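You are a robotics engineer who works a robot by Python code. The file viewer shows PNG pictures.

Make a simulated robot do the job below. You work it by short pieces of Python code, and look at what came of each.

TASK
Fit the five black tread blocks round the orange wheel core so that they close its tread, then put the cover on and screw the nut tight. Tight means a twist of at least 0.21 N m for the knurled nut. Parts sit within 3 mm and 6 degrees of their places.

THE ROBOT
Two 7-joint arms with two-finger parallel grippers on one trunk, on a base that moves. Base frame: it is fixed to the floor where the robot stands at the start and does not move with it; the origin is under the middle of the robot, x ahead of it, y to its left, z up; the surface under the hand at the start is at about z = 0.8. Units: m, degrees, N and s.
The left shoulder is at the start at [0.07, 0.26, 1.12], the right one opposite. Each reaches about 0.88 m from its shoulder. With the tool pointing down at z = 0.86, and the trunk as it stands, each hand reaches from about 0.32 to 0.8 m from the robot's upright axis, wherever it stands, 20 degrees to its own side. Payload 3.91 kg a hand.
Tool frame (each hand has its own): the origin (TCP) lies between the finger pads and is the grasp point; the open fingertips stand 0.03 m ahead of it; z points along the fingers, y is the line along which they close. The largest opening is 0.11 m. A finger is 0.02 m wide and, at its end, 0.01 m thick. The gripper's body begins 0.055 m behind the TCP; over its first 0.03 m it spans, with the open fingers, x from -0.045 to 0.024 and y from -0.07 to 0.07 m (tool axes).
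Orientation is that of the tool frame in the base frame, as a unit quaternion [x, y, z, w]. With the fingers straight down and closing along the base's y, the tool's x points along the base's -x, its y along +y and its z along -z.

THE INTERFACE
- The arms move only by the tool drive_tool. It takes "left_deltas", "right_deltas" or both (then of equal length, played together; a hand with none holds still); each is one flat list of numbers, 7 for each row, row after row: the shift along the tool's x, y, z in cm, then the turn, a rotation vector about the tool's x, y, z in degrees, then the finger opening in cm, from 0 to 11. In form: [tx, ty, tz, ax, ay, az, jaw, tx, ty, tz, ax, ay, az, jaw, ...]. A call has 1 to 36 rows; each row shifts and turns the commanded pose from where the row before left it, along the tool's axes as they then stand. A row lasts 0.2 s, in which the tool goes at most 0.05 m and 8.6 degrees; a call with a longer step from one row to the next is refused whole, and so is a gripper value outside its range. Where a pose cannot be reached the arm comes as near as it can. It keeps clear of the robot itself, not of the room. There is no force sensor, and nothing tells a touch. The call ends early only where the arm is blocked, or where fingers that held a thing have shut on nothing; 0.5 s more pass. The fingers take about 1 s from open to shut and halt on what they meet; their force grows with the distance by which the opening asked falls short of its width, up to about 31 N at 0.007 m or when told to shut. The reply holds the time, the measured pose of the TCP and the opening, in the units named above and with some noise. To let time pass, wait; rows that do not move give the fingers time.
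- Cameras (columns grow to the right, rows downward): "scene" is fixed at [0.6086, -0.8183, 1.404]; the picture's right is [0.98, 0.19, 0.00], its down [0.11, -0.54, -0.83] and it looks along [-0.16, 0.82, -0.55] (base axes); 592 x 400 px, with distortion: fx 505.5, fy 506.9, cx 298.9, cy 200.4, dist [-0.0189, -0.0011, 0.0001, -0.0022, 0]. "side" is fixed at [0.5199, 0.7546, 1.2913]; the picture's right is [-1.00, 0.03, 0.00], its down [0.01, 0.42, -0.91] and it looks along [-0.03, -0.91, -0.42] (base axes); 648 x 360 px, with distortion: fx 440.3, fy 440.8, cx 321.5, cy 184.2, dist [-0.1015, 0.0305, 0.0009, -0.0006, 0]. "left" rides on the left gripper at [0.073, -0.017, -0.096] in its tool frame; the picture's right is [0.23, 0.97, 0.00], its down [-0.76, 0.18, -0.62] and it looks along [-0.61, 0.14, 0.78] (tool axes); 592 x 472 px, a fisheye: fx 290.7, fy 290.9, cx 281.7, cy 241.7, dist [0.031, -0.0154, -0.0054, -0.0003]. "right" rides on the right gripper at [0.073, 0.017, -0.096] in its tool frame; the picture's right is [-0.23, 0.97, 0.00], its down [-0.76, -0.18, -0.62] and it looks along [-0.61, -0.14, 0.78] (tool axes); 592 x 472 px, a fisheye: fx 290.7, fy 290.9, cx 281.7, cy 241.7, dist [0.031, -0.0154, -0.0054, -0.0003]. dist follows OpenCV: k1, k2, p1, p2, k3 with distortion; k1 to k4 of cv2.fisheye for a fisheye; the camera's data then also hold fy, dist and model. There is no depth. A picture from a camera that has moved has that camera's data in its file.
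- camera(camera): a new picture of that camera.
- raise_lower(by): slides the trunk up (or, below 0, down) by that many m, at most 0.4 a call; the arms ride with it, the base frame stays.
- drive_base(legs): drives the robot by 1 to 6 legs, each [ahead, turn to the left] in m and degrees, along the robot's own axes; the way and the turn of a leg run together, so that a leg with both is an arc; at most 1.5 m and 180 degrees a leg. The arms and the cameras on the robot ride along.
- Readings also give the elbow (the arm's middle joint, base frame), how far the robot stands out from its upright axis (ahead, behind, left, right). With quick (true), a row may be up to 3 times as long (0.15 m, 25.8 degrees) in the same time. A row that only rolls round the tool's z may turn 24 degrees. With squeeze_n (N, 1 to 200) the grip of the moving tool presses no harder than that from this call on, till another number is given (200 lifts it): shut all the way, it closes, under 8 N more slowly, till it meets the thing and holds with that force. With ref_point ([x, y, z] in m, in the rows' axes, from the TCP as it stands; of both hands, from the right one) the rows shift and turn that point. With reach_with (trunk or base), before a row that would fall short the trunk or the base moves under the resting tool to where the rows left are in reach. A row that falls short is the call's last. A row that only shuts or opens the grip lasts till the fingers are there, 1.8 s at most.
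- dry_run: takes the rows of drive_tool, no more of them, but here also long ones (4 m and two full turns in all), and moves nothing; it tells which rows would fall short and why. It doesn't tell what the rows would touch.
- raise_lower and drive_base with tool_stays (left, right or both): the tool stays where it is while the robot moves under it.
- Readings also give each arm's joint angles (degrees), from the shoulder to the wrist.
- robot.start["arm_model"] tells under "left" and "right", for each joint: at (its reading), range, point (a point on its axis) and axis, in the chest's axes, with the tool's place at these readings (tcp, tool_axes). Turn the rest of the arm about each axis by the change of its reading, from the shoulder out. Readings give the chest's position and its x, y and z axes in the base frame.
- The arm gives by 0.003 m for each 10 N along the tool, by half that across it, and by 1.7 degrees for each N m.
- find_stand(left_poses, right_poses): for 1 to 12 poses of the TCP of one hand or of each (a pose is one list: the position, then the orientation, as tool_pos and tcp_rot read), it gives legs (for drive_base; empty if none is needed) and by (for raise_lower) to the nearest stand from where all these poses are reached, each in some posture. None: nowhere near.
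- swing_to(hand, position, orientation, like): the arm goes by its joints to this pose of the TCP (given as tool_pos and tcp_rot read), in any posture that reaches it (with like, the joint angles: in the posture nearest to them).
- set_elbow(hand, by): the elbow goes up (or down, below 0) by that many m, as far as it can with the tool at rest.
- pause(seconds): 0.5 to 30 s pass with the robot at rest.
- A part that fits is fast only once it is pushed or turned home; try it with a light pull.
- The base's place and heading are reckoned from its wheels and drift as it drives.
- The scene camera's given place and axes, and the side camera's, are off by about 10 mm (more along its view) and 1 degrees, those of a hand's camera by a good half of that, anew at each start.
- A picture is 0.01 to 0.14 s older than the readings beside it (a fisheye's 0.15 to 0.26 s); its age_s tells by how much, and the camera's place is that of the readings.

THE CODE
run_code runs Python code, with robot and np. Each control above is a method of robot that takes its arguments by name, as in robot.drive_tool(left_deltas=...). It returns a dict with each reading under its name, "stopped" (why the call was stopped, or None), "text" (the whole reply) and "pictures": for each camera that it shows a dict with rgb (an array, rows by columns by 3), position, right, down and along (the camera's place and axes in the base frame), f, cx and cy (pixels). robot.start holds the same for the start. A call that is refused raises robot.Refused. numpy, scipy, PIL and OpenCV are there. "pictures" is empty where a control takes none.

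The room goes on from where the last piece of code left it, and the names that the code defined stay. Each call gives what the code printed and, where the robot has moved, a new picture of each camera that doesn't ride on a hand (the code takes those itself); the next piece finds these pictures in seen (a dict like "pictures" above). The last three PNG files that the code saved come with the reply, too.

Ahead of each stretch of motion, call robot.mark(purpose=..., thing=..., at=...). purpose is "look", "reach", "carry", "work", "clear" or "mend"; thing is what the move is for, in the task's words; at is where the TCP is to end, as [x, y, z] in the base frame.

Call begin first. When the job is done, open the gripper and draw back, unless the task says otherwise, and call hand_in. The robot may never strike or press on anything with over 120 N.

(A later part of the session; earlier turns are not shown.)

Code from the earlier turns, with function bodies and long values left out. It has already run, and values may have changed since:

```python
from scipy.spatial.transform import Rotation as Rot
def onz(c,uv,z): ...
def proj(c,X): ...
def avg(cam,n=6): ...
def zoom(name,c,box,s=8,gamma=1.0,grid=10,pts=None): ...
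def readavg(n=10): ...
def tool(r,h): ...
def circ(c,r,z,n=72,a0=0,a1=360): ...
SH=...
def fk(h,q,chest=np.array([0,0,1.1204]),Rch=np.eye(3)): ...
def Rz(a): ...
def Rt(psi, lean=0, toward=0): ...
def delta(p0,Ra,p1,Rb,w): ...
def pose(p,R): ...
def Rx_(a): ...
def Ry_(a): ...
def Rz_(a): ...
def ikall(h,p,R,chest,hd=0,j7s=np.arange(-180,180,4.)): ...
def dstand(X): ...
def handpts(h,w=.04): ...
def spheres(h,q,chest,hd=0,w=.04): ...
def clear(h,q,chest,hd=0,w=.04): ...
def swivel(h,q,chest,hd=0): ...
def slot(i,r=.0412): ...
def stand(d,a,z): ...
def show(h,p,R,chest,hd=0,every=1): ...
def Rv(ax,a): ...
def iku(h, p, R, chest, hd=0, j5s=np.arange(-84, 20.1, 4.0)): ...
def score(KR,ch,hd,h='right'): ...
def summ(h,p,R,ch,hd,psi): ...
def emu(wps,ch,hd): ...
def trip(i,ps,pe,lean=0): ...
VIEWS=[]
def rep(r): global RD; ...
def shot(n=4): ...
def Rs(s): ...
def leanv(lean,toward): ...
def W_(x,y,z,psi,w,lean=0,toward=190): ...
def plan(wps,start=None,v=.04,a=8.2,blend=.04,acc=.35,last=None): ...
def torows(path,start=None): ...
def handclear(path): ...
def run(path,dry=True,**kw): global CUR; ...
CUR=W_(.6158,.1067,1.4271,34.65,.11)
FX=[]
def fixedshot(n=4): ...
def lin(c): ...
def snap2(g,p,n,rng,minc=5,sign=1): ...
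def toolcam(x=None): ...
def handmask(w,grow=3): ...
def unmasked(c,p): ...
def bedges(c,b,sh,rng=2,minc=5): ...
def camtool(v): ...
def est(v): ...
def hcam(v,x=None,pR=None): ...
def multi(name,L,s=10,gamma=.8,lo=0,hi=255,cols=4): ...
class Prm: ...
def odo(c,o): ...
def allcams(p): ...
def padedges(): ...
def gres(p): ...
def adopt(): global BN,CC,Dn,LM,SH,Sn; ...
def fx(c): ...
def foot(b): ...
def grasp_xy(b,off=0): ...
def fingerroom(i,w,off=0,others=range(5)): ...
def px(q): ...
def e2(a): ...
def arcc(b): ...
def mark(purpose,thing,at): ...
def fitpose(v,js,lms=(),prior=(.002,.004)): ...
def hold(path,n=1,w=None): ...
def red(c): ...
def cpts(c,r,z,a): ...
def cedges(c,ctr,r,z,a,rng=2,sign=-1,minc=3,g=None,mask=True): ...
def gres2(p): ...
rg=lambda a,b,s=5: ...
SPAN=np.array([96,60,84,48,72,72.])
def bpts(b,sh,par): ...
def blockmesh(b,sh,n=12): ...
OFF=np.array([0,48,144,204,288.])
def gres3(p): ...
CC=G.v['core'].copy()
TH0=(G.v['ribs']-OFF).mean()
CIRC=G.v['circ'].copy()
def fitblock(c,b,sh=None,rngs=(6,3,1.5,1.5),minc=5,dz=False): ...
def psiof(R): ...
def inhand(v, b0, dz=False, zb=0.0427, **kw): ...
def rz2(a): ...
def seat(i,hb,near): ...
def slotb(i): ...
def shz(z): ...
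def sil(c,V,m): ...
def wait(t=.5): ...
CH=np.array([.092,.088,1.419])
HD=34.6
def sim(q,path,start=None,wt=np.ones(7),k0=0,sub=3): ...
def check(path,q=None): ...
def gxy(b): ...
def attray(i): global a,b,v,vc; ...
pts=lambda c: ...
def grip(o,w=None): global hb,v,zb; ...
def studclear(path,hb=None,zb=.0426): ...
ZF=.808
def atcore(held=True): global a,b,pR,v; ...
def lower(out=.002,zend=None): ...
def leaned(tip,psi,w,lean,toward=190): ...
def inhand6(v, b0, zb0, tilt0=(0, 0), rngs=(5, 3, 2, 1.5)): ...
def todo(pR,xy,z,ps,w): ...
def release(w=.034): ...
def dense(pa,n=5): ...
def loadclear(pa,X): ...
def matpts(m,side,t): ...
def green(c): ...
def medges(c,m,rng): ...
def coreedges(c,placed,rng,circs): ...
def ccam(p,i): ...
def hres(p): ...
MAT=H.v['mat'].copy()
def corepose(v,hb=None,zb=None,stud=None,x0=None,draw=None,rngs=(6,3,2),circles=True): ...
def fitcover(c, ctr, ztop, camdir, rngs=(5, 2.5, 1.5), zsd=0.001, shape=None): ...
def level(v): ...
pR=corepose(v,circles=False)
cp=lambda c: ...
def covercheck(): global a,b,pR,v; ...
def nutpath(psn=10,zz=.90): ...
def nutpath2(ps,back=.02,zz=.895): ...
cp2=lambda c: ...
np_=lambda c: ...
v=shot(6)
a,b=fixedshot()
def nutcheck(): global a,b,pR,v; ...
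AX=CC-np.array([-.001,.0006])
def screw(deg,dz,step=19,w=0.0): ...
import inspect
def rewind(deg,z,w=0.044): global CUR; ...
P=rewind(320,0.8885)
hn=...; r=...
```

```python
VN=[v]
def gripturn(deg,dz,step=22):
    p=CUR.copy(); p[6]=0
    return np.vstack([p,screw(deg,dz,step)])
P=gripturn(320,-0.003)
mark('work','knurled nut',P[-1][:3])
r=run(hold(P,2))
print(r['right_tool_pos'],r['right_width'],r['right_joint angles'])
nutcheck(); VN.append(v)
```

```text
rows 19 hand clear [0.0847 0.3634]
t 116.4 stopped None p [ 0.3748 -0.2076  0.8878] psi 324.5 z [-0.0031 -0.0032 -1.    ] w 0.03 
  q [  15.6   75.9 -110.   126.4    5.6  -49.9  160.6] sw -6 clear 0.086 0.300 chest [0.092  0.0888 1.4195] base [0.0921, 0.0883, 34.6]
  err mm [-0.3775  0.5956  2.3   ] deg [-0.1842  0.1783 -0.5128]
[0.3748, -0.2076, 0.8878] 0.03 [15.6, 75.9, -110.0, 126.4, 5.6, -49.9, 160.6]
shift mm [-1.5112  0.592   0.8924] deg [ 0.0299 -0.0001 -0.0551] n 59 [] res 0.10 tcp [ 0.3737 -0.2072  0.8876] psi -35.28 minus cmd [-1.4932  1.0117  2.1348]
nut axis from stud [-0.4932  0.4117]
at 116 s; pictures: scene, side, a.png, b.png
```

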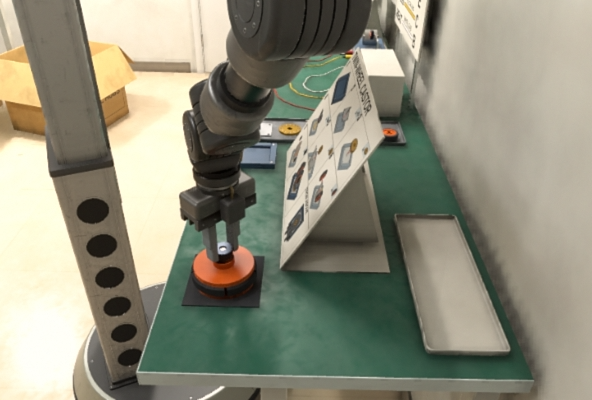

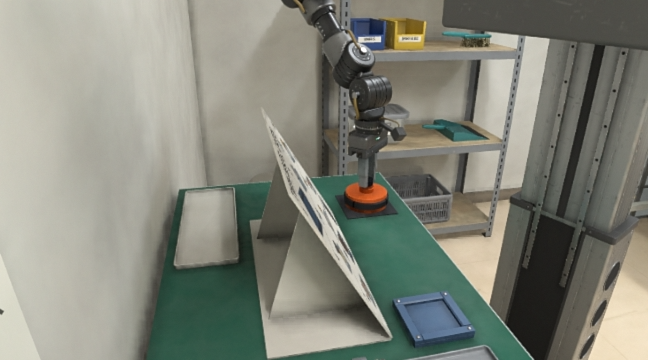

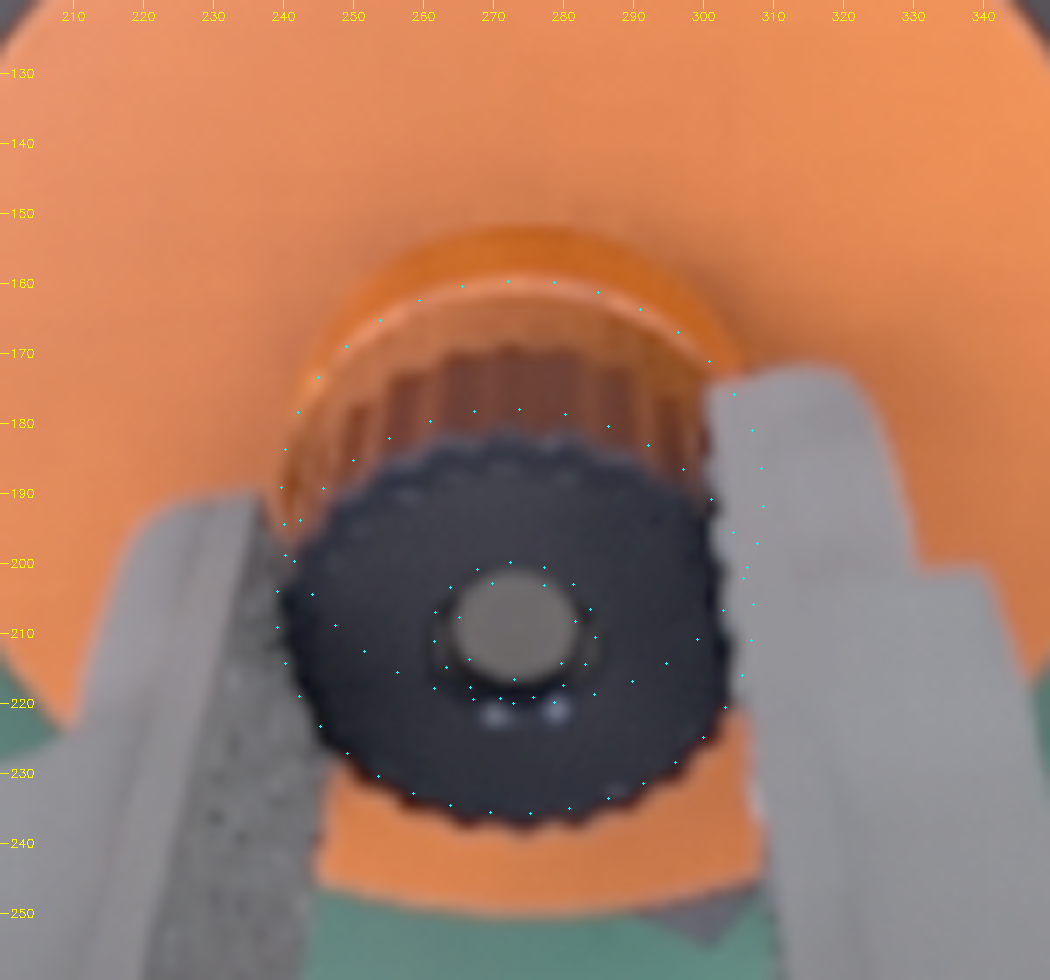

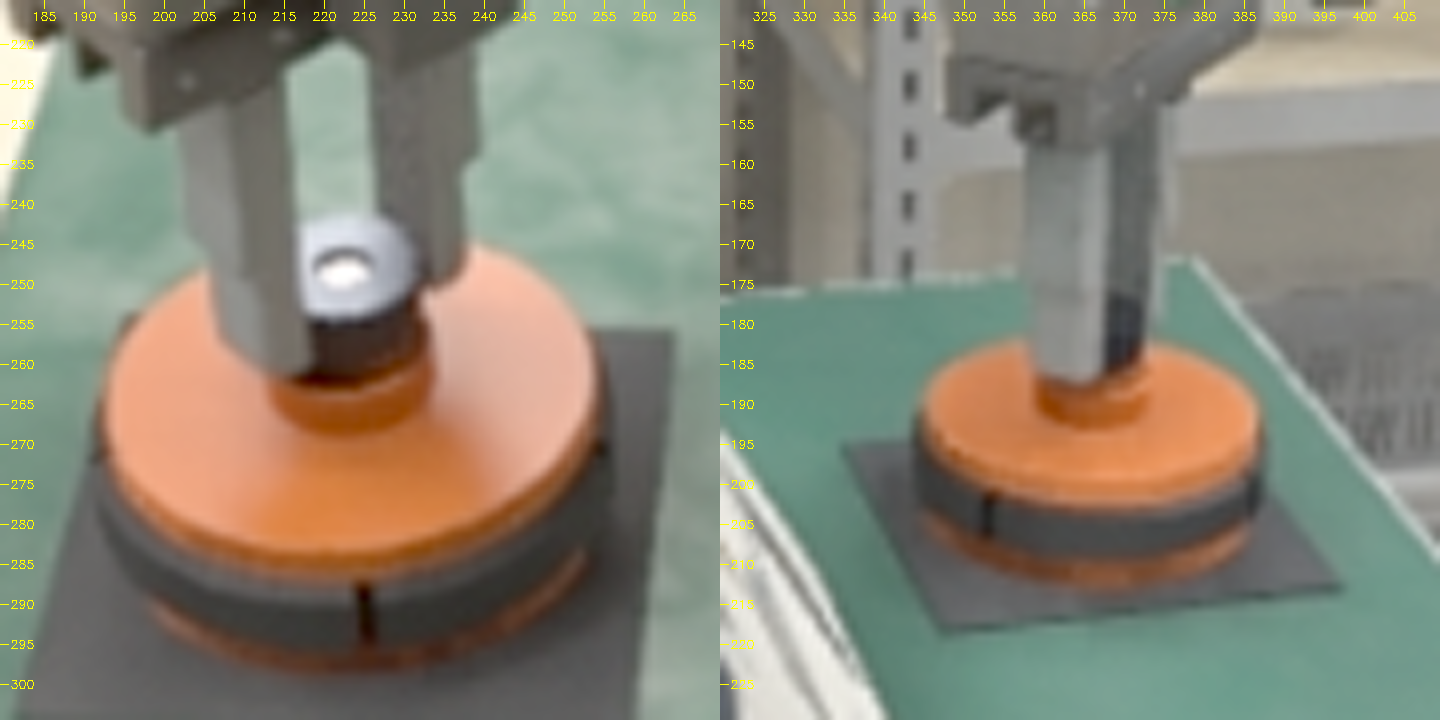

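```python
def stroke(z,deg=320,dz=-0.0013,back=320,ease=True):
    P=rewind(back,z)
    if not ease:
        P=P[1:]; P[0,2]=CUR[2]
        P[1:,2]=np.linspace(CUR[2],z,len(P))[1:]
    mark('reach','knurled nut',P[-1][:3]); r=run(P)
    P=gripturn(deg,dz)
    mark('work','knurled nut',P[-1][:3]); r=run(hold(P,2))
    print(r['right_tool_pos'],r['right_width'],r['right_joint angles'])
    return r
r=stroke(0.8872)
nutcheck(); VN.append(v)
```

```text
rows 17 hand clear [0.0781 0.363 ]
t 120.4 stopped None p [ 0.3752 -0.2073  0.8877] psi 285.1 z [ 0.0016 -0.0012 -1.    ] w 0.0441 
  q [  23.8   74.8 -120.7  126.7    9.4  -50.5 -160. ] sw -9 clear 0.078 0.288 chest [0.0924 0.0884 1.4187] base [0.0921, 0.0883, 34.6]
  err mm [0.0225 0.8956 0.5   ] deg [-0.0698 -0.0909  0.1301]
rows 19 hand clear [0.0842 0.3634]
t 124.8 stopped None p [ 0.3749 -0.2069  0.8873] psi 324.7 z [-0.0037 -0.0051 -1.    ] w 0.0294 
  q [  15.6   75.6 -110.1  126.2    5.6  -50.   160.6] sw -6 clear 0.088 0.301 chest [0.0908 0.0893 1.4199] base [0.0921, 0.0883, 34.6]
  err mm [-0.2775  1.2956  1.4   ] deg [-0.2934  0.2127 -0.2596]
[0.3749, -0.2069, 0.8873] 0.0294 [15.6, 75.6, -110.1, 126.2, 5.6, -50.0, 160.6]
shift mm [-1.1428  0.4036 -0.4393] deg [ 0.0011  0.0108 -0.0465] n 59 [] res 0.10 tcp [ 0.3738 -0.2072  0.8859] psi -35.18 minus cmd [-1.3715  0.9918  0.0138]
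nut axis from stud [-0.3715  0.3918]
at 125 s; pictures: scene, side, a.png, b.png
```

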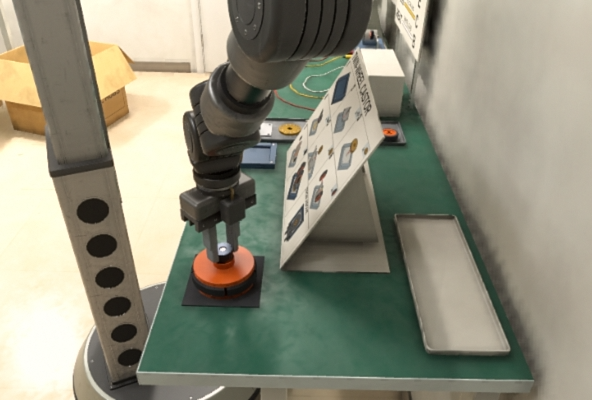

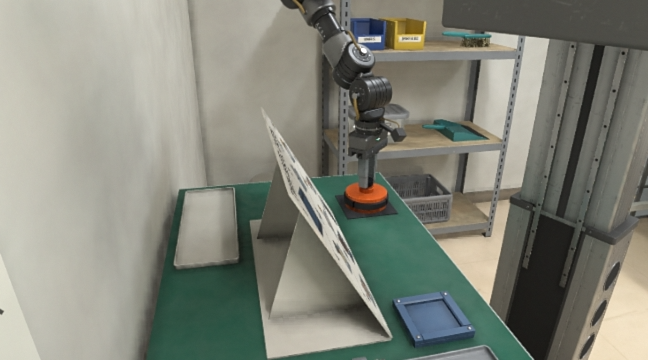

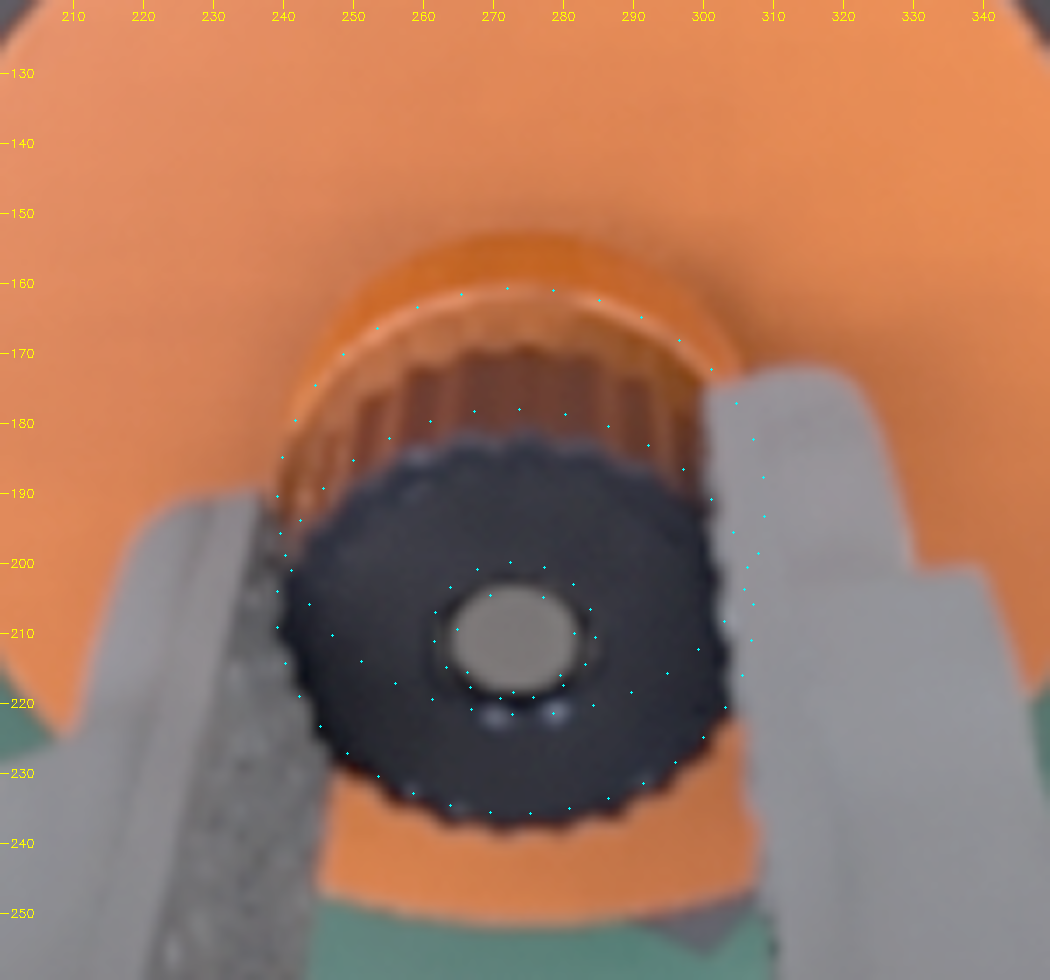

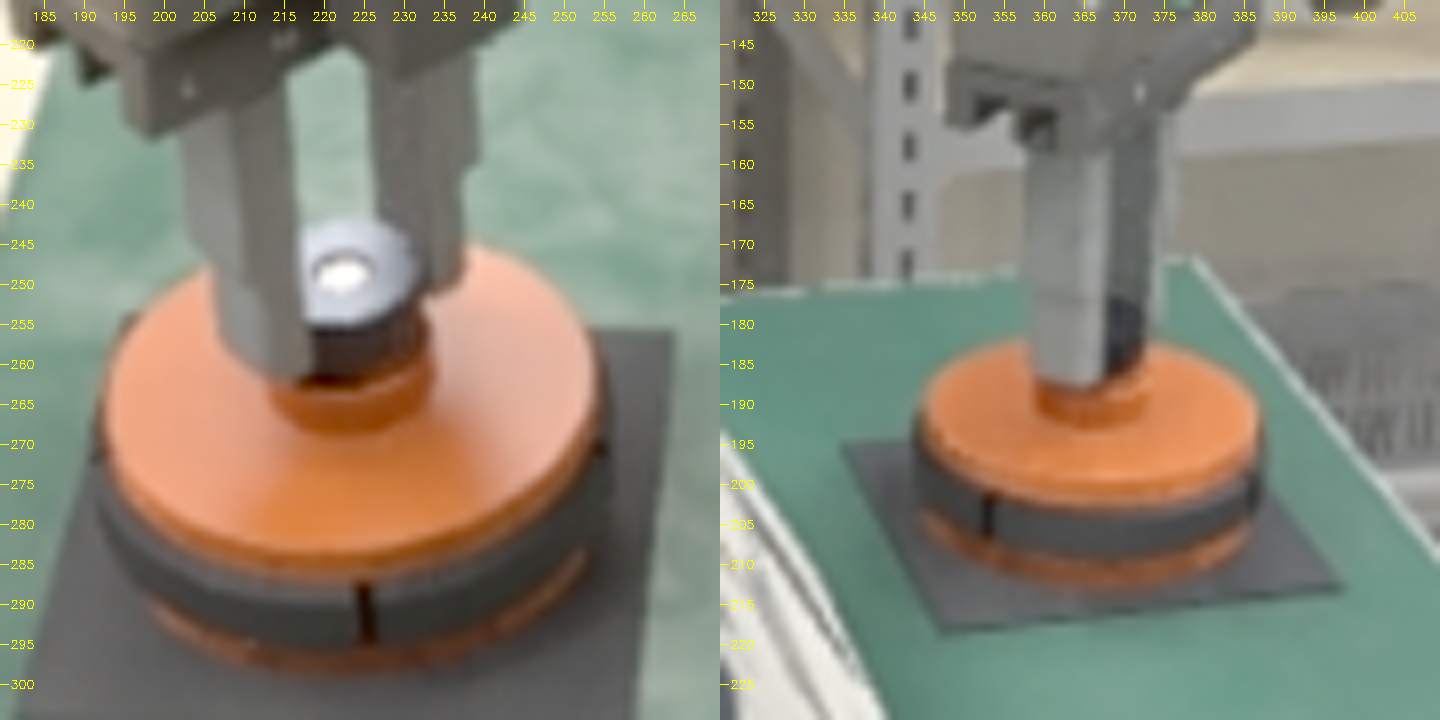

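```python
c=hcam(v,None,pR)
for rr in (.015,.0155,.016,.018):
    for z in (.849,.850,.852,.854,.866):
        q=proj(c,circ(CC,rr,z,360)); i=q[:,1].argmin(); print(rr,z,np.round(q[i],1), np.round([q[:,0].min(),q[:,0].max(),q[:,1].max()],1))
for vv in VN:
    im=vv['rgb'].astype(float) if isinstance(vv,dict) else None
    print(np.round(im[150:186,271:277].mean(1)[:,0]).astype(int))
```

```text
0.015 0.849 [273.6 166.3] [244.9 303.  217.1]
0.015 0.85 [273.5 167.2] [244.7 303.1 218.1]
0.015 0.852 [273.4 168.8] [244.3 303.4 220.2]
0.015 0.854 [273.3 170.6] [243.9 303.6 222.3]
0.015 0.866 [272.7 181.9] [241.2 305.2 236.1]
0.0155 0.849 [273.6 165.4] [244.  304.  217.8]
0.0155 0.85 [273.5 166.2] [243.8 304.1 218.9]
0.0155 0.852 [273.4 167.9] [243.3 304.3 220.9]
0.0155 0.854 [273.3 169.6] [242.9 304.6 223.1]
0.0155 0.866 [272.7 180.9] [240.1 306.3 236.9]
0.016 0.849 [273.5 164.5] [243.  304.9 218.6]
0.016 0.85 [273.5 165.3] [242.8 305.1 219.6]
0.016 0.852 [273.4 166.9] [242.4 305.3 221.7]
0.016 0.854 [273.3 168.7] [241.9 305.6 223.8]
0.016 0.866 [272.7 179.9] [239.1 307.4 237.7]
0.018 0.849 [273.5 160.7] [239.2 308.8 221.6]
0.018 0.85 [273.4 161.5] [238.9 308.9 222.6]
0.018 0.852 [273.3 163.1] [238.5 309.3 224.7]
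0.018 0.854 [273.2 164.8] [238.  309.6 226.9]
0.018 0.866 [272.6 175.8] [234.8 311.6 240.8]
[142 144 148 151 151 151 148 144 140 131 120 114 111 109 109 109 106  97  82  67  59  56  56  56  56  55  54  54  52  50  46  38  27  19  16  16]
[182 180 166 160 165 169 170 171 176 191 200 185 157 141 140 138 134 129 117  95  75  67  64  64  63  62  62  62  60  58  55  48  39  29  22  20]
[172 170 165 159 157 160 163 164 164 167 171 173 166 152 147 144 141 136 124  98  74  64  62  61  61  61  61  60  60  58  55  48  39  29  22  19]
at 125 s; pictures: none, as the robot has not moved
```

```python
def gapnow():
    im=v['rgb'].astype(float); print(np.round(im[150:186,271:277].mean(1)[:,0]).astype(int))
r=stroke(CUR[2],dz=-0.0012,ease=False)
nutcheck(); VN.append(v); gapnow()
```

```text
rows 16 hand clear [0.0775 0.363 ]
t 128.7 stopped None p [ 0.3749 -0.2071  0.8867] psi 285.1 z [-0.0012 -0.0016 -1.    ] w 0.0436 
  q [  24.4   74.8 -121.1  126.4    8.8  -49.9 -159.4] sw -9 clear 0.078 0.289 chest [0.0905 0.0879 1.4183] base [0.0921, 0.0883, 34.6]
  err mm [-0.2775  1.0956  0.8   ] deg [-0.0909  0.0698  0.1301]
rows 19 hand clear [0.0836 0.3634]
t 133.0 stopped None p [ 0.3752 -0.2066  0.8845] psi 324.6 z [ 0.0018  0.0057 -1.    ] w 0.0297 
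  q [  13.9   75.6 -108.7  125.9    6.7  -49.5  159.4] sw -6 clear 0.088 0.305 chest [0.0902 0.0869 1.4201] base [0.0921, 0.0883, 34.6]
  err mm [ 0.0225  1.5956 -0.2   ] deg [ 0.3277 -0.1034 -0.3688]
[0.3752, -0.2066, 0.8845] 0.0297 [13.9, 75.6, -108.7, 125.9, 6.7, -49.5, 159.4]
shift mm [-0.986   0.0681 -0.0841] deg [0.0446 0.0027 0.2639] n 59 [] res 0.18 tcp [ 0.3739 -0.2072  0.8849] psi -34.91 minus cmd [-1.311   0.9995  0.159 ]
nut axis from stud [-0.311   0.3995]
[178 177 173 165 158 158 160 161 161 163 167 180 191 180 157 143 138 135 125 103  79  66  63  62  62  62  62  61  61  59  55  48  39  29  21  19]
at 133 s; pictures: scene, side, a.png, b.png
```

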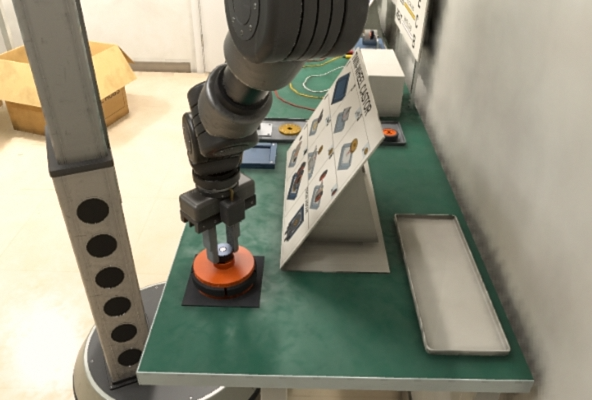

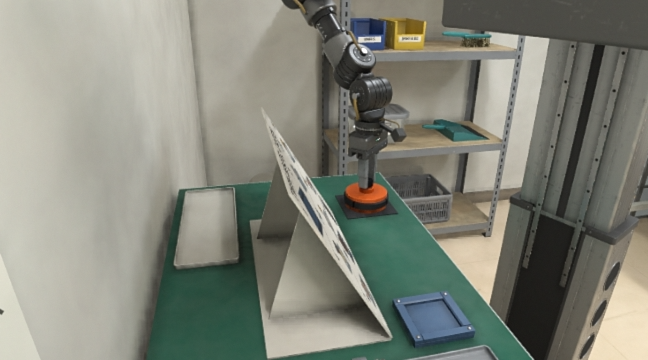

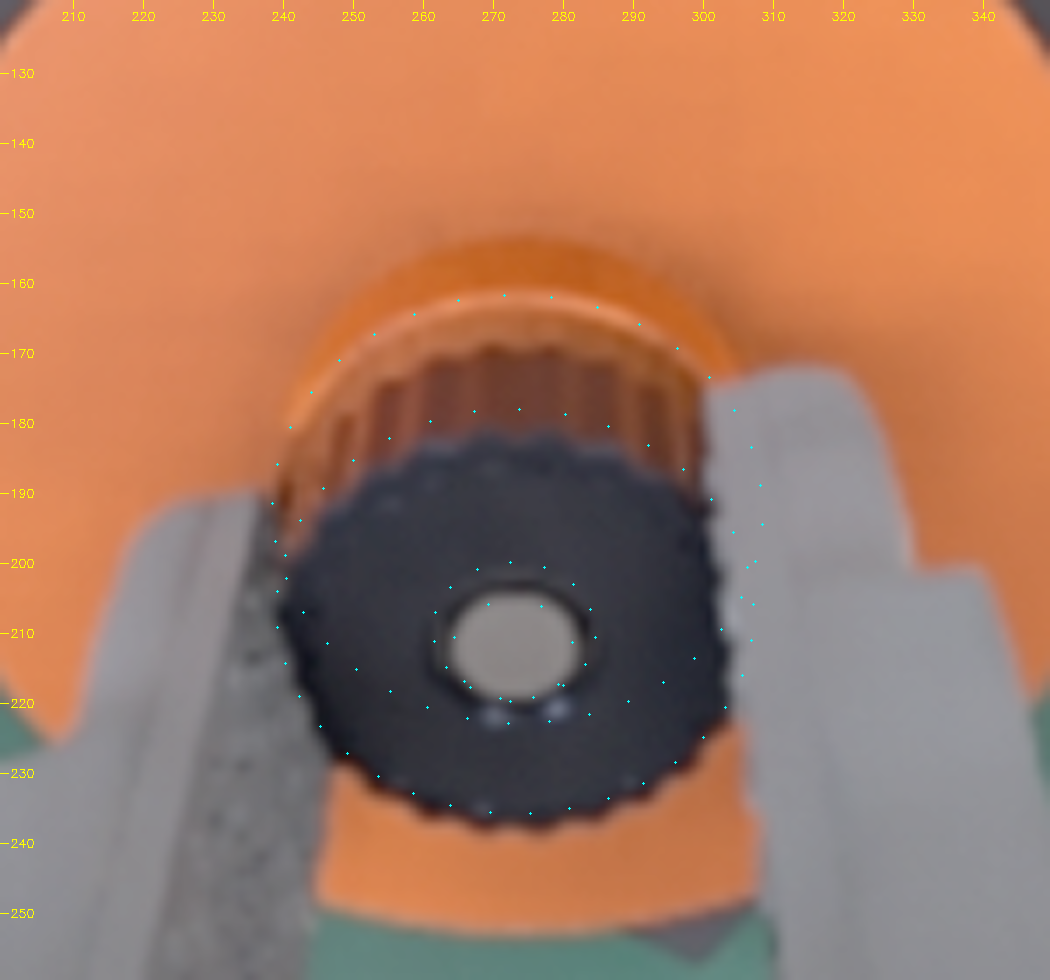

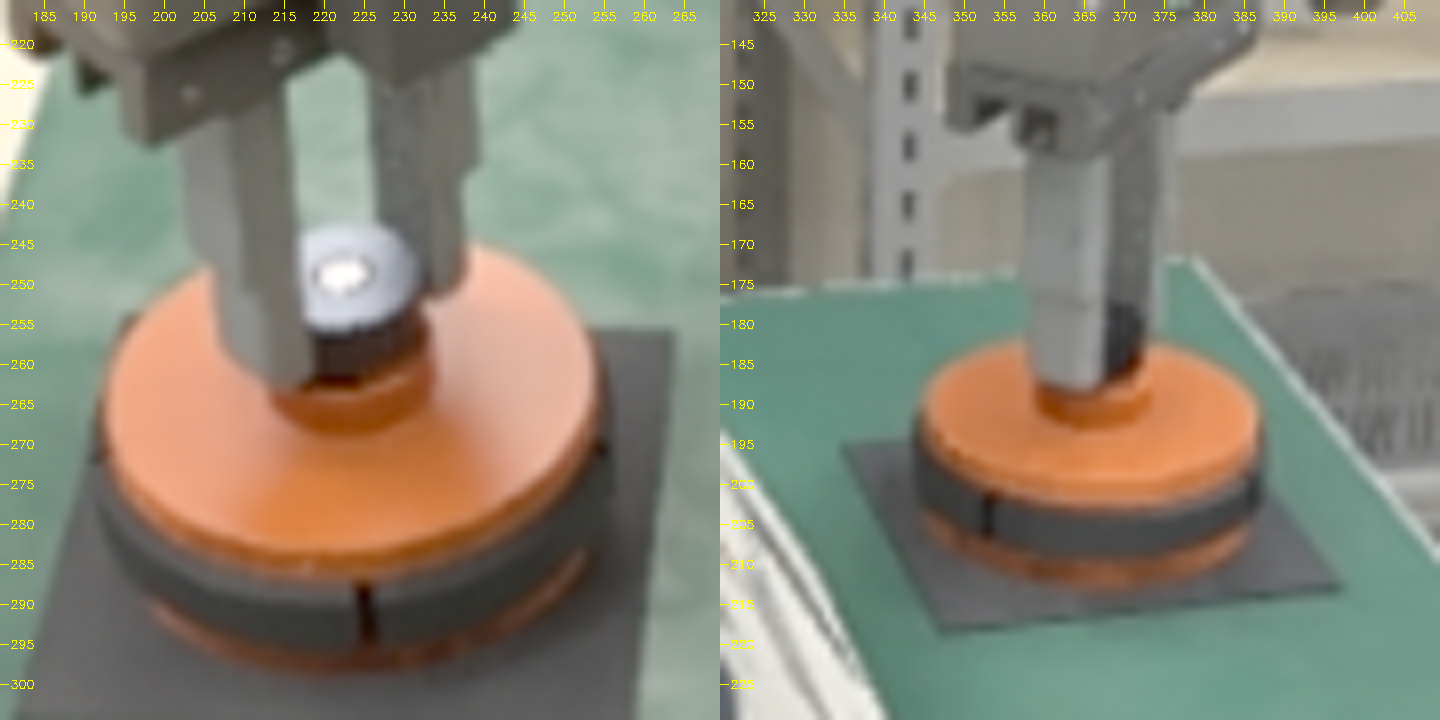

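```python
r=stroke(CUR[2],dz=-0.0012,ease=False)
nutcheck(); VN.append(v); gapnow()
```

```text
rows 16 hand clear [0.0769 0.363 ]
t 136.9 stopped None p [ 0.3749 -0.2071  0.8846] psi 285.1 z [-0.0032  0.0024 -1.    ] w 0.0439 
  q [  26.5   74.1 -123.9  125.9    9.5  -49.6 -158.9] sw -10 clear 0.077 0.285 chest [0.0907 0.0889 1.4189] base [0.0921, 0.0883, 34.6]
  err mm [-0.2775  1.0956 -0.1   ] deg [0.1395 0.1818 0.1301]
rows 19 hand clear [0.083  0.3634]
t 141.3 stopped None p [ 0.3743 -0.2069  0.8839] psi 324.8 z [-0.0057  0.0018 -1.    ] w 0.0301 
  q [  15.4   75.5 -109.7  125.7    5.6  -49.5  160.3] sw -6 clear 0.085 0.302 chest [0.0903 0.0886 1.4189] base [0.0921, 0.0883, 34.6]
  err mm [-0.8775  1.2956  0.4   ] deg [ 0.1035  0.3279 -0.1504]
[0.3743, -0.2069, 0.8839] 0.0301 [15.4, 75.5, -109.7, 125.7, 5.6, -49.5, 160.3]
shift mm [-0.5382  0.4972 -0.5389] deg [ 0.0337 -0.0071  0.0346] n 59 [] res 0.11 tcp [ 0.3744 -0.2069  0.8831] psi -35.00 minus cmd [-0.7763  1.3421 -0.3862]
nut axis from stud [0.2237 0.7421]
[184 180 176 175 172 164 153 148 152 156 157 160 164 174 195 192 159 125 112 104  87  70  63  62  62  62  61  61  61  61  60  56  49  38  26  19]
at 141 s; pictures: scene, side, a.png, b.png
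```

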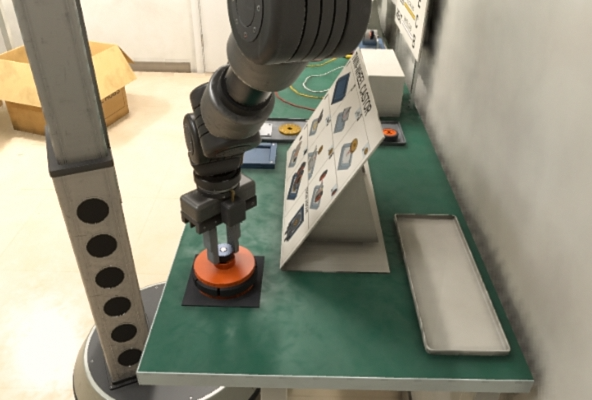

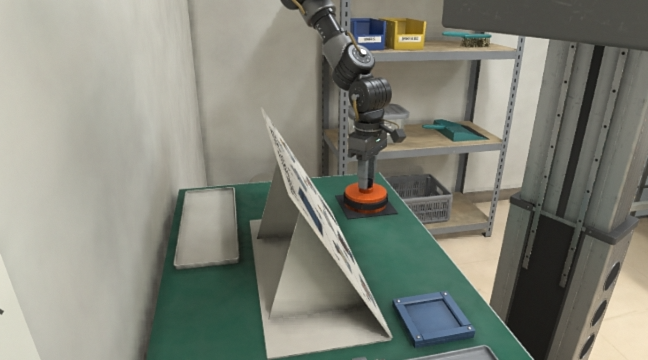

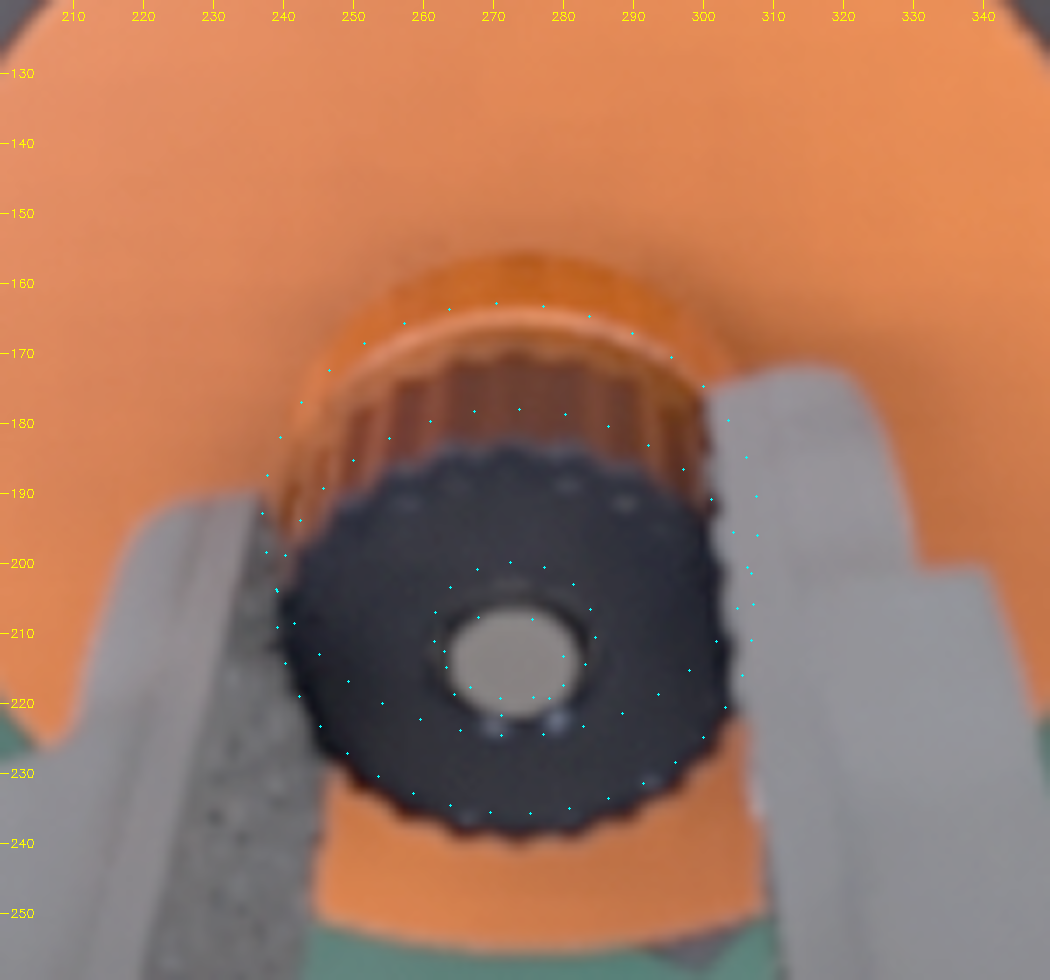

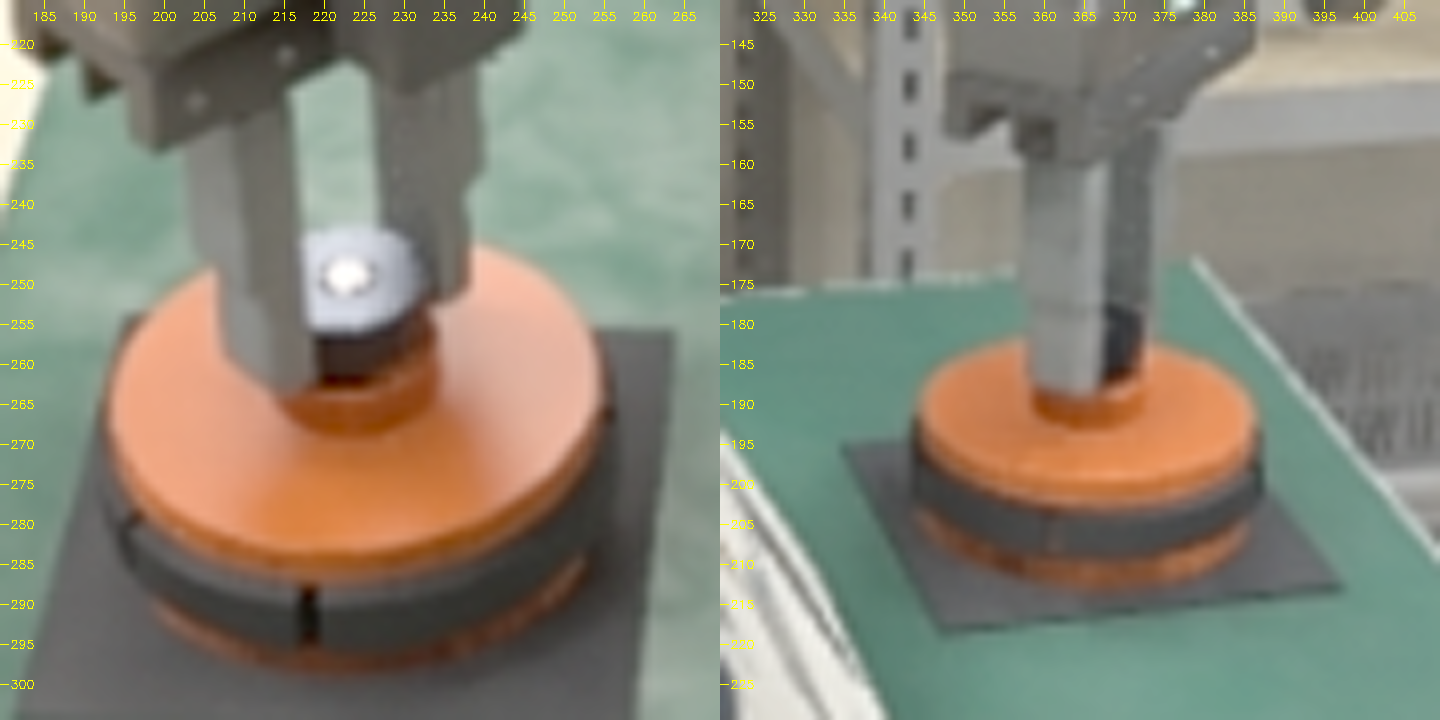

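```python
zoom('a.png',v,(120,20,440,300),3,.6,20,None)
multi('b.png',[(a,(180,235,270,315),None),(b,(325,160,405,225),None)],9,.45,0,160)
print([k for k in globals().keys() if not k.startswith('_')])
print(len(FX),len(VIEWS))
```

```text
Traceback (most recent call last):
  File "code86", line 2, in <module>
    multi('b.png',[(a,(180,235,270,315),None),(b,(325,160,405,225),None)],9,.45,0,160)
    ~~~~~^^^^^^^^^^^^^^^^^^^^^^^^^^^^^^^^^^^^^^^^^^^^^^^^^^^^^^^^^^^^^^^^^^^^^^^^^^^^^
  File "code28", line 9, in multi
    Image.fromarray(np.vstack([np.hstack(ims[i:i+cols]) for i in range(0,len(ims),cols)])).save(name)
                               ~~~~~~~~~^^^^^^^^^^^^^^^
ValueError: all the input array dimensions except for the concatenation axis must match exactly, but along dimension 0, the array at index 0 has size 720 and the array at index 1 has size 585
at 141 s; pictures: a.png
```

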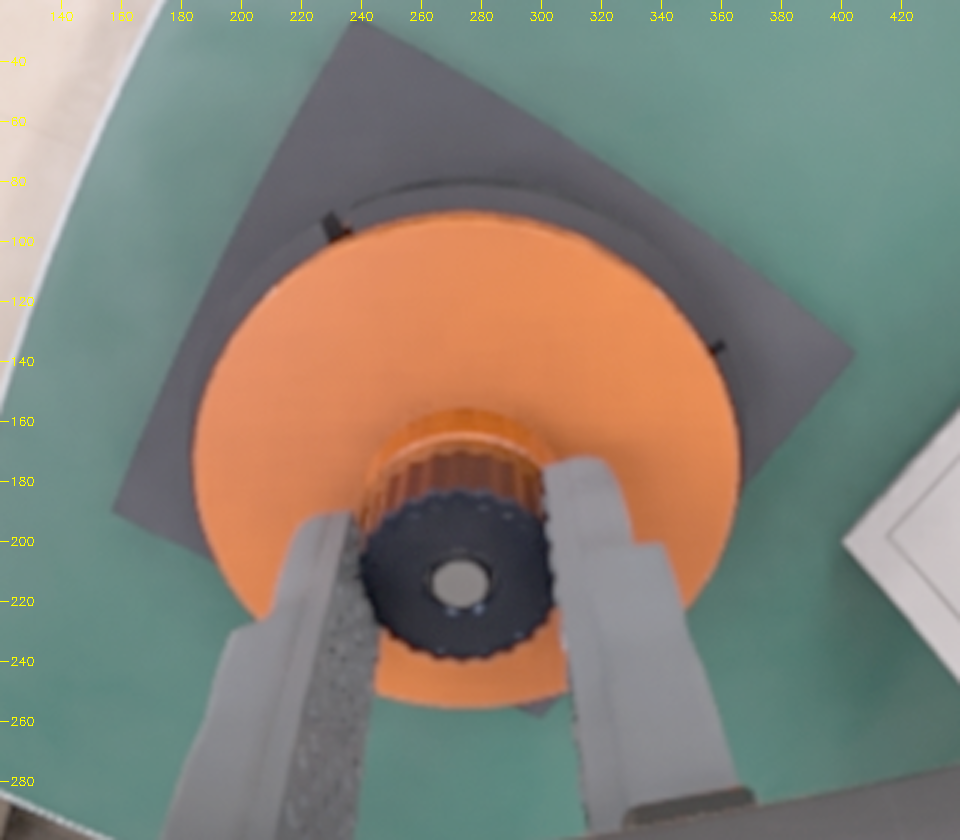

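```python
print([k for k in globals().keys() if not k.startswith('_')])
print(len(FX),len(VIEWS))
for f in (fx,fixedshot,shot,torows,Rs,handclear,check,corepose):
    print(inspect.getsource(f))
multi('a.png',[(VN[-2],(150,50,410,270),None),(v,(150,50,410,270),None)],3,.6,0,255)
```

```text
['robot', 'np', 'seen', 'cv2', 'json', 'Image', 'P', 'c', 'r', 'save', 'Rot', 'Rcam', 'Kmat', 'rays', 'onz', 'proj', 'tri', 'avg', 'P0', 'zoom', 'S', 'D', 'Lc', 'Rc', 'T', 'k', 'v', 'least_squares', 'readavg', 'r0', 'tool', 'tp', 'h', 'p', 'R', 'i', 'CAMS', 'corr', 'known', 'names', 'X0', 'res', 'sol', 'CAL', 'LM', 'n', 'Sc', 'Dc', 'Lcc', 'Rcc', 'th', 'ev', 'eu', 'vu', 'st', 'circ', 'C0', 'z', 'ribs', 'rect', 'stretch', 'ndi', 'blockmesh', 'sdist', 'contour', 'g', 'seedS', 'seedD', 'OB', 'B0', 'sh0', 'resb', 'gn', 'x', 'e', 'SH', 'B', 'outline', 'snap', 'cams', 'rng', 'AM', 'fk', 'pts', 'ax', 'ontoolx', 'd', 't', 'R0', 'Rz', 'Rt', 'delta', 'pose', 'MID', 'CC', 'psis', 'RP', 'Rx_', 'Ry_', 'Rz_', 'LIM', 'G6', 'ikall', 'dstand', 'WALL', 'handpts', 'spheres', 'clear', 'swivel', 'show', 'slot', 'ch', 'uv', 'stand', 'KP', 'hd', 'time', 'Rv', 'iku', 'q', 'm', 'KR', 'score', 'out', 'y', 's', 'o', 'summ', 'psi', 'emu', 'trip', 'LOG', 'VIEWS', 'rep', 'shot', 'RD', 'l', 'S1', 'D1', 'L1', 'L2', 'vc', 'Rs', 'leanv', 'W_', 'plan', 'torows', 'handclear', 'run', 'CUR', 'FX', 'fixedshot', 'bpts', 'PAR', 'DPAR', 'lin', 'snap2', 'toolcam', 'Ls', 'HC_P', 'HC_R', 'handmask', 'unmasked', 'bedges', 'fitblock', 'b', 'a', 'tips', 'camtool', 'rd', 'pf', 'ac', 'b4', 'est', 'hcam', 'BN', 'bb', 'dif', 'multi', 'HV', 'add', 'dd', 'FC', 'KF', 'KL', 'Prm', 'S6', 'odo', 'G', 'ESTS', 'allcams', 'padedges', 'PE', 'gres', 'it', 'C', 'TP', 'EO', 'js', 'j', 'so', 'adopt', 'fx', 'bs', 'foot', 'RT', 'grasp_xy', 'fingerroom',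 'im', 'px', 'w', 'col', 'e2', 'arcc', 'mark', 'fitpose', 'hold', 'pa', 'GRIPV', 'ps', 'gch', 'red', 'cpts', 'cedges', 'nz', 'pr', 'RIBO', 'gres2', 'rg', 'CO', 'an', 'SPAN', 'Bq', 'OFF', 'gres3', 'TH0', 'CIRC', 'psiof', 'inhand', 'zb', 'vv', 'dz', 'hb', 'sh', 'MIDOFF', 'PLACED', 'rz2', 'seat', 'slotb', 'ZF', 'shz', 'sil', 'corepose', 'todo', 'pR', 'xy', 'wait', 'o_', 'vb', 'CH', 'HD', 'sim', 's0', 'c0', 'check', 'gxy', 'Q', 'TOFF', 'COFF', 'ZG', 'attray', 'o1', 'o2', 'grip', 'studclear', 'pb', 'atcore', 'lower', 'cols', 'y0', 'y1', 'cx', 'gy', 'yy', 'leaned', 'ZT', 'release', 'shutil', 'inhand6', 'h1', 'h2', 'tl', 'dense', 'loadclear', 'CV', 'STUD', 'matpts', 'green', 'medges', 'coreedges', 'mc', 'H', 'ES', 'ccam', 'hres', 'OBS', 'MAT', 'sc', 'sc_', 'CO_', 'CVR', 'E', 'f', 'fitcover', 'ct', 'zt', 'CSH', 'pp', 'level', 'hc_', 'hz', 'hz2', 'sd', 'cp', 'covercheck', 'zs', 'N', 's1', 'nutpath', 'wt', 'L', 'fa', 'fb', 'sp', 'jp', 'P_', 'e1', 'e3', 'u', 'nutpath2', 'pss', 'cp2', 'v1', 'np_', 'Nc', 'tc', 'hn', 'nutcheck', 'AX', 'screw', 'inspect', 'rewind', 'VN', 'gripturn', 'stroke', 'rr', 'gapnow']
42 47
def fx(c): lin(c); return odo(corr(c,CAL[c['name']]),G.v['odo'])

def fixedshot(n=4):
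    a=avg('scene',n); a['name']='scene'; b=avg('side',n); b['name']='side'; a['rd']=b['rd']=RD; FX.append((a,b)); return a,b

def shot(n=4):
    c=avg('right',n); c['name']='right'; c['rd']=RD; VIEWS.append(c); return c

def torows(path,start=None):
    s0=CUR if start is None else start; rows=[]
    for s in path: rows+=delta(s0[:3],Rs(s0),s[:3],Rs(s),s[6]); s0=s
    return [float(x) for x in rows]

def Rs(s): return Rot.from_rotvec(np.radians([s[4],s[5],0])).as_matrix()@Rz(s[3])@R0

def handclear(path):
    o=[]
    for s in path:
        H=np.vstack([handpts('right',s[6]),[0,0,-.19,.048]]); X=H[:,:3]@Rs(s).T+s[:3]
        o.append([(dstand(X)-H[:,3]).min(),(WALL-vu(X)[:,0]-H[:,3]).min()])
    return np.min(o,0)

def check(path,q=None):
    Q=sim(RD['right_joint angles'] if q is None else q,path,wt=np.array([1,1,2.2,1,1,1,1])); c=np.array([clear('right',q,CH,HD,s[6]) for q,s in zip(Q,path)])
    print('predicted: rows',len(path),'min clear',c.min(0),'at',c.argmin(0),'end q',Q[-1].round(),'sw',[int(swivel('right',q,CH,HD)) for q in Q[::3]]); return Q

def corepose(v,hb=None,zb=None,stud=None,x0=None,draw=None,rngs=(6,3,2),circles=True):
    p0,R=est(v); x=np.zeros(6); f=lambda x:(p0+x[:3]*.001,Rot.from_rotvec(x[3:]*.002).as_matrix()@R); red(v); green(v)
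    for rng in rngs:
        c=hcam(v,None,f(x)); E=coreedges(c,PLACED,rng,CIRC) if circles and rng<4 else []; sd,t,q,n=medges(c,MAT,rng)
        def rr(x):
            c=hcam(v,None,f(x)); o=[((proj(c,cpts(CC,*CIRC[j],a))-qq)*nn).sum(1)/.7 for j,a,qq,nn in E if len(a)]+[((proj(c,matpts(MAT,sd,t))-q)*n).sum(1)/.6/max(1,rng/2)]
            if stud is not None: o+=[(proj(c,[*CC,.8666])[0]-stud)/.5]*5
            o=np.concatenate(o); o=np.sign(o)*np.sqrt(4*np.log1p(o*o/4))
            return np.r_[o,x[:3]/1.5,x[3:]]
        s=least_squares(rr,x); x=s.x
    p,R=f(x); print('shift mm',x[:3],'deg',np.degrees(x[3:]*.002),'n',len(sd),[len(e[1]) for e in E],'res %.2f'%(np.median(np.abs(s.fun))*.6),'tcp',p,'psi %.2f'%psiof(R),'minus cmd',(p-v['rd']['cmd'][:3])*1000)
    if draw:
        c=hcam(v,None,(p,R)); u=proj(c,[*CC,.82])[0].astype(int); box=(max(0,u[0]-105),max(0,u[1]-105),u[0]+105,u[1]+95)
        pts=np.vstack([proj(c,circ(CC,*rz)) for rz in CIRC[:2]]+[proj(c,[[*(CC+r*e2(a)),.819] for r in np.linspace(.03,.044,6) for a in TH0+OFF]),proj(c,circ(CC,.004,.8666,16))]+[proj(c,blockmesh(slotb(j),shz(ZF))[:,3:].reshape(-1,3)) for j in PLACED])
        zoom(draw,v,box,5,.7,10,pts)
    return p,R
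at 141 s; pictures: a.png
```

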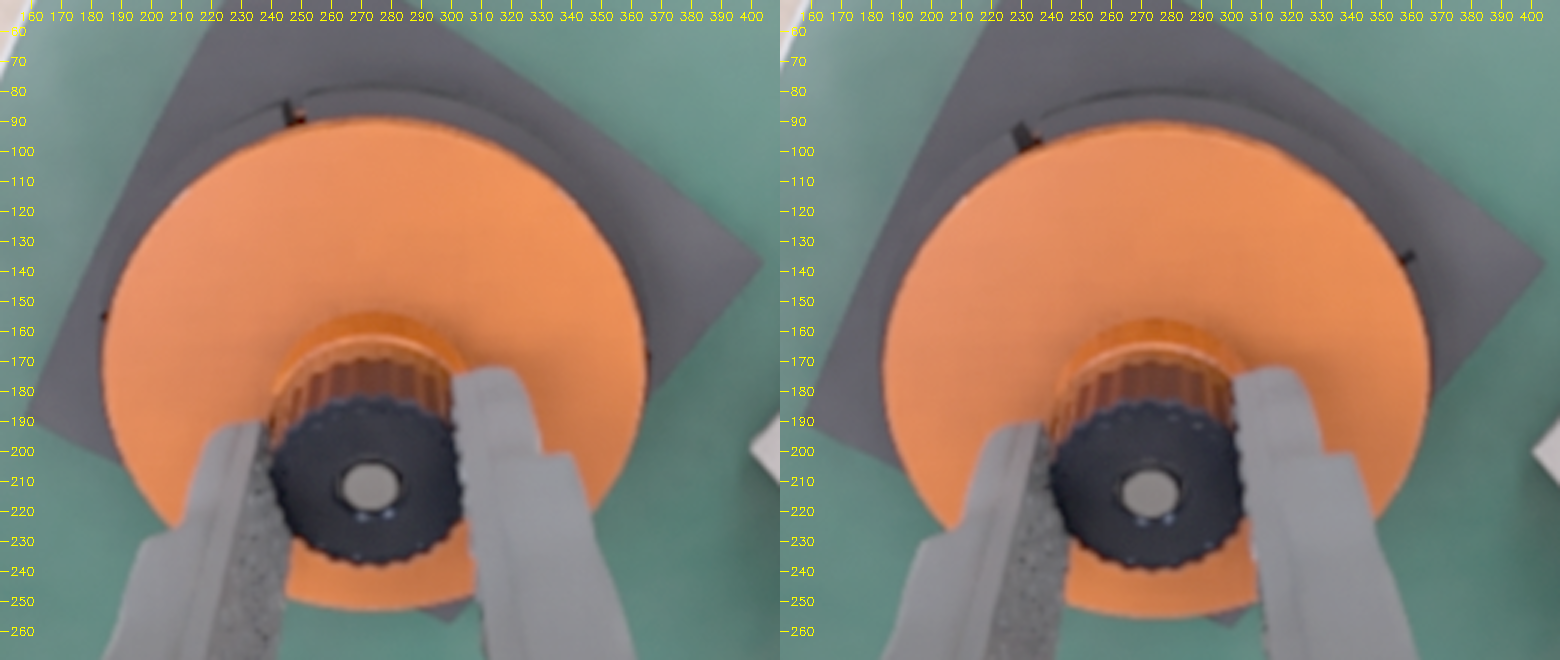

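```python
print('SPAN',SPAN,'OFF',OFF,'TH0',TH0,'ribs',(TH0+OFF)%360,'CIRC',CIRC,'SH',SH,'ZF',ZF)
c=hcam(v,None,pR)
def angof(c,px,z):
    X=onz(c,px,z); X=np.atleast_2d(X); d=X[:,:2]-CC; return np.degrees(np.arctan2(d[:,1],d[:,0]))%360, np.linalg.norm(d,axis=1)
print('now hand',angof(c,[[232,96],[358,136]],.83))
print('before hand',angof(c,[[246,88],[366,168],[184,155]],.83))
print('scene now',angof(fx(a),[[218,291],[195.5,282],[255,266]],.82),'before',angof(fx(a),[[225,291],[191,271],[255,270]],.82))
print('side now',angof(fx(b),[[360.5,206]],.82),'before',angof(fx(b),[[353,204]],.82))
print(CH,HD,MAT)
```

```text
SPAN [96. 60. 84. 48. 72. 72.] OFF [  0.  48. 144. 204. 288.] TH0 1.873178543607017 ribs [  1.8732  49.8732 145.8732 205.8732 289.8732] CIRC [[0.0501 0.8109]
 [0.0297 0.8192]
 [0.0448 0.8092]] SH [0.0305 0.054  0.0446 0.0233 0.0049 0.8029 0.0015 0.0015] ZF 0.808
now hand (array([154.423 ,  72.0826]), array([0.0514, 0.0526]))
before hand (array([145.6033,  50.3339, 203.2455]), array([0.0528, 0.0529, 0.052 ]))
scene now (array([275.5091, 224.2709,  23.5121]), array([0.0492, 0.0524, 0.0521])) before (array([288.5304, 193.4974,  12.394 ]), array([0.0493, 0.0555, 0.0515]))
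side now (array([70.1836]), array([0.0521])) before (array([48.1328]), array([0.0512]))
[0.092 0.088 1.419] 34.6 [ 0.3745 -0.2076  9.6413  0.0622  0.8018]
at 141 s; pictures: none, as the robot has not moved
```

```python
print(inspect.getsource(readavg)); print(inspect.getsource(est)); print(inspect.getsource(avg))
def lag(n=40):
    o=[]
    for _ in range(n):
        r=robot.camera(camera='side'); p,R=tool(r,'right'); pf,Rf,_,_=fk('right',r['right_joint angles'],np.array(r['chest position']),np.array(r['chest axes']).T)
        o.append([*(p-CUR[:3])*1000,*np.degrees(Rot.from_matrix(R@Rs(CUR).T).as_rotvec()),(pf[2]-CUR[2])*1000,np.degrees(Rot.from_matrix(Rf@Rs(CUR).T).as_rotvec())[2],r['right_width']*1000])
    o=np.array(o); print('t',r['time'],'dxyz, rot xyz, fk dz, fk rotz, w',o.mean(0).round(2),'se',(o.std(0)/np.sqrt(n)).round(2)); return o.mean(0)
L0=lag()
z0=CUR[2]; ps0=CUR[3]
dpsi=np.cumsum([0,8,18,22,22,22,22,18,8,0,0,0]); zz=z0+np.array([.0025,.0035,.0035,.0035,.0035,.0035,.0035,.0035,.0025,-.001,-.0045,-.0068])
P=np.array([W_(*AX,z_,ps0+d_,0) for z_,d_ in zip(zz,dpsi)])
mark('mend','wheel core',P[-1][:3])
r=run(hold(P,2))
nutcheck(); VN.append(v); gapnow(); L1_=lag()
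```

```text
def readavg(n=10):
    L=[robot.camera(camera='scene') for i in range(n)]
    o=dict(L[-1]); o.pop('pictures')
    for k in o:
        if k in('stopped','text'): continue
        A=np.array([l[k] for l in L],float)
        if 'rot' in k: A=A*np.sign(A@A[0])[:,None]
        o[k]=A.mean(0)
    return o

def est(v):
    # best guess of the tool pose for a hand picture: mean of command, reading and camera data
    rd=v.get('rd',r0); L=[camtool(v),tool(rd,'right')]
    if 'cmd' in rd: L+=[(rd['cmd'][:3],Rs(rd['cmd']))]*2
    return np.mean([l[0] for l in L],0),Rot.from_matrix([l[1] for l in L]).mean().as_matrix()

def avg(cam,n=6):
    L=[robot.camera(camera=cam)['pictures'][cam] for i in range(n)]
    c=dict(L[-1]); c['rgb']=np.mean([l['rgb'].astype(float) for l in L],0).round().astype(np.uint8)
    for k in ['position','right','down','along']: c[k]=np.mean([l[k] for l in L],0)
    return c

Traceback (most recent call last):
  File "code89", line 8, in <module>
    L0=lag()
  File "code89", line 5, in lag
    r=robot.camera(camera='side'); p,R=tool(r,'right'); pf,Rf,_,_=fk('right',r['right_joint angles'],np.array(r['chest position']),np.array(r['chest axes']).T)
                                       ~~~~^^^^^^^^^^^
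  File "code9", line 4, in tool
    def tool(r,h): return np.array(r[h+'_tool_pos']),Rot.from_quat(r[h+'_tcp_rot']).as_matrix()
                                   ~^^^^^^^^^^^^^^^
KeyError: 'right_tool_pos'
at 141 s; pictures: none, as the robot has not moved
```

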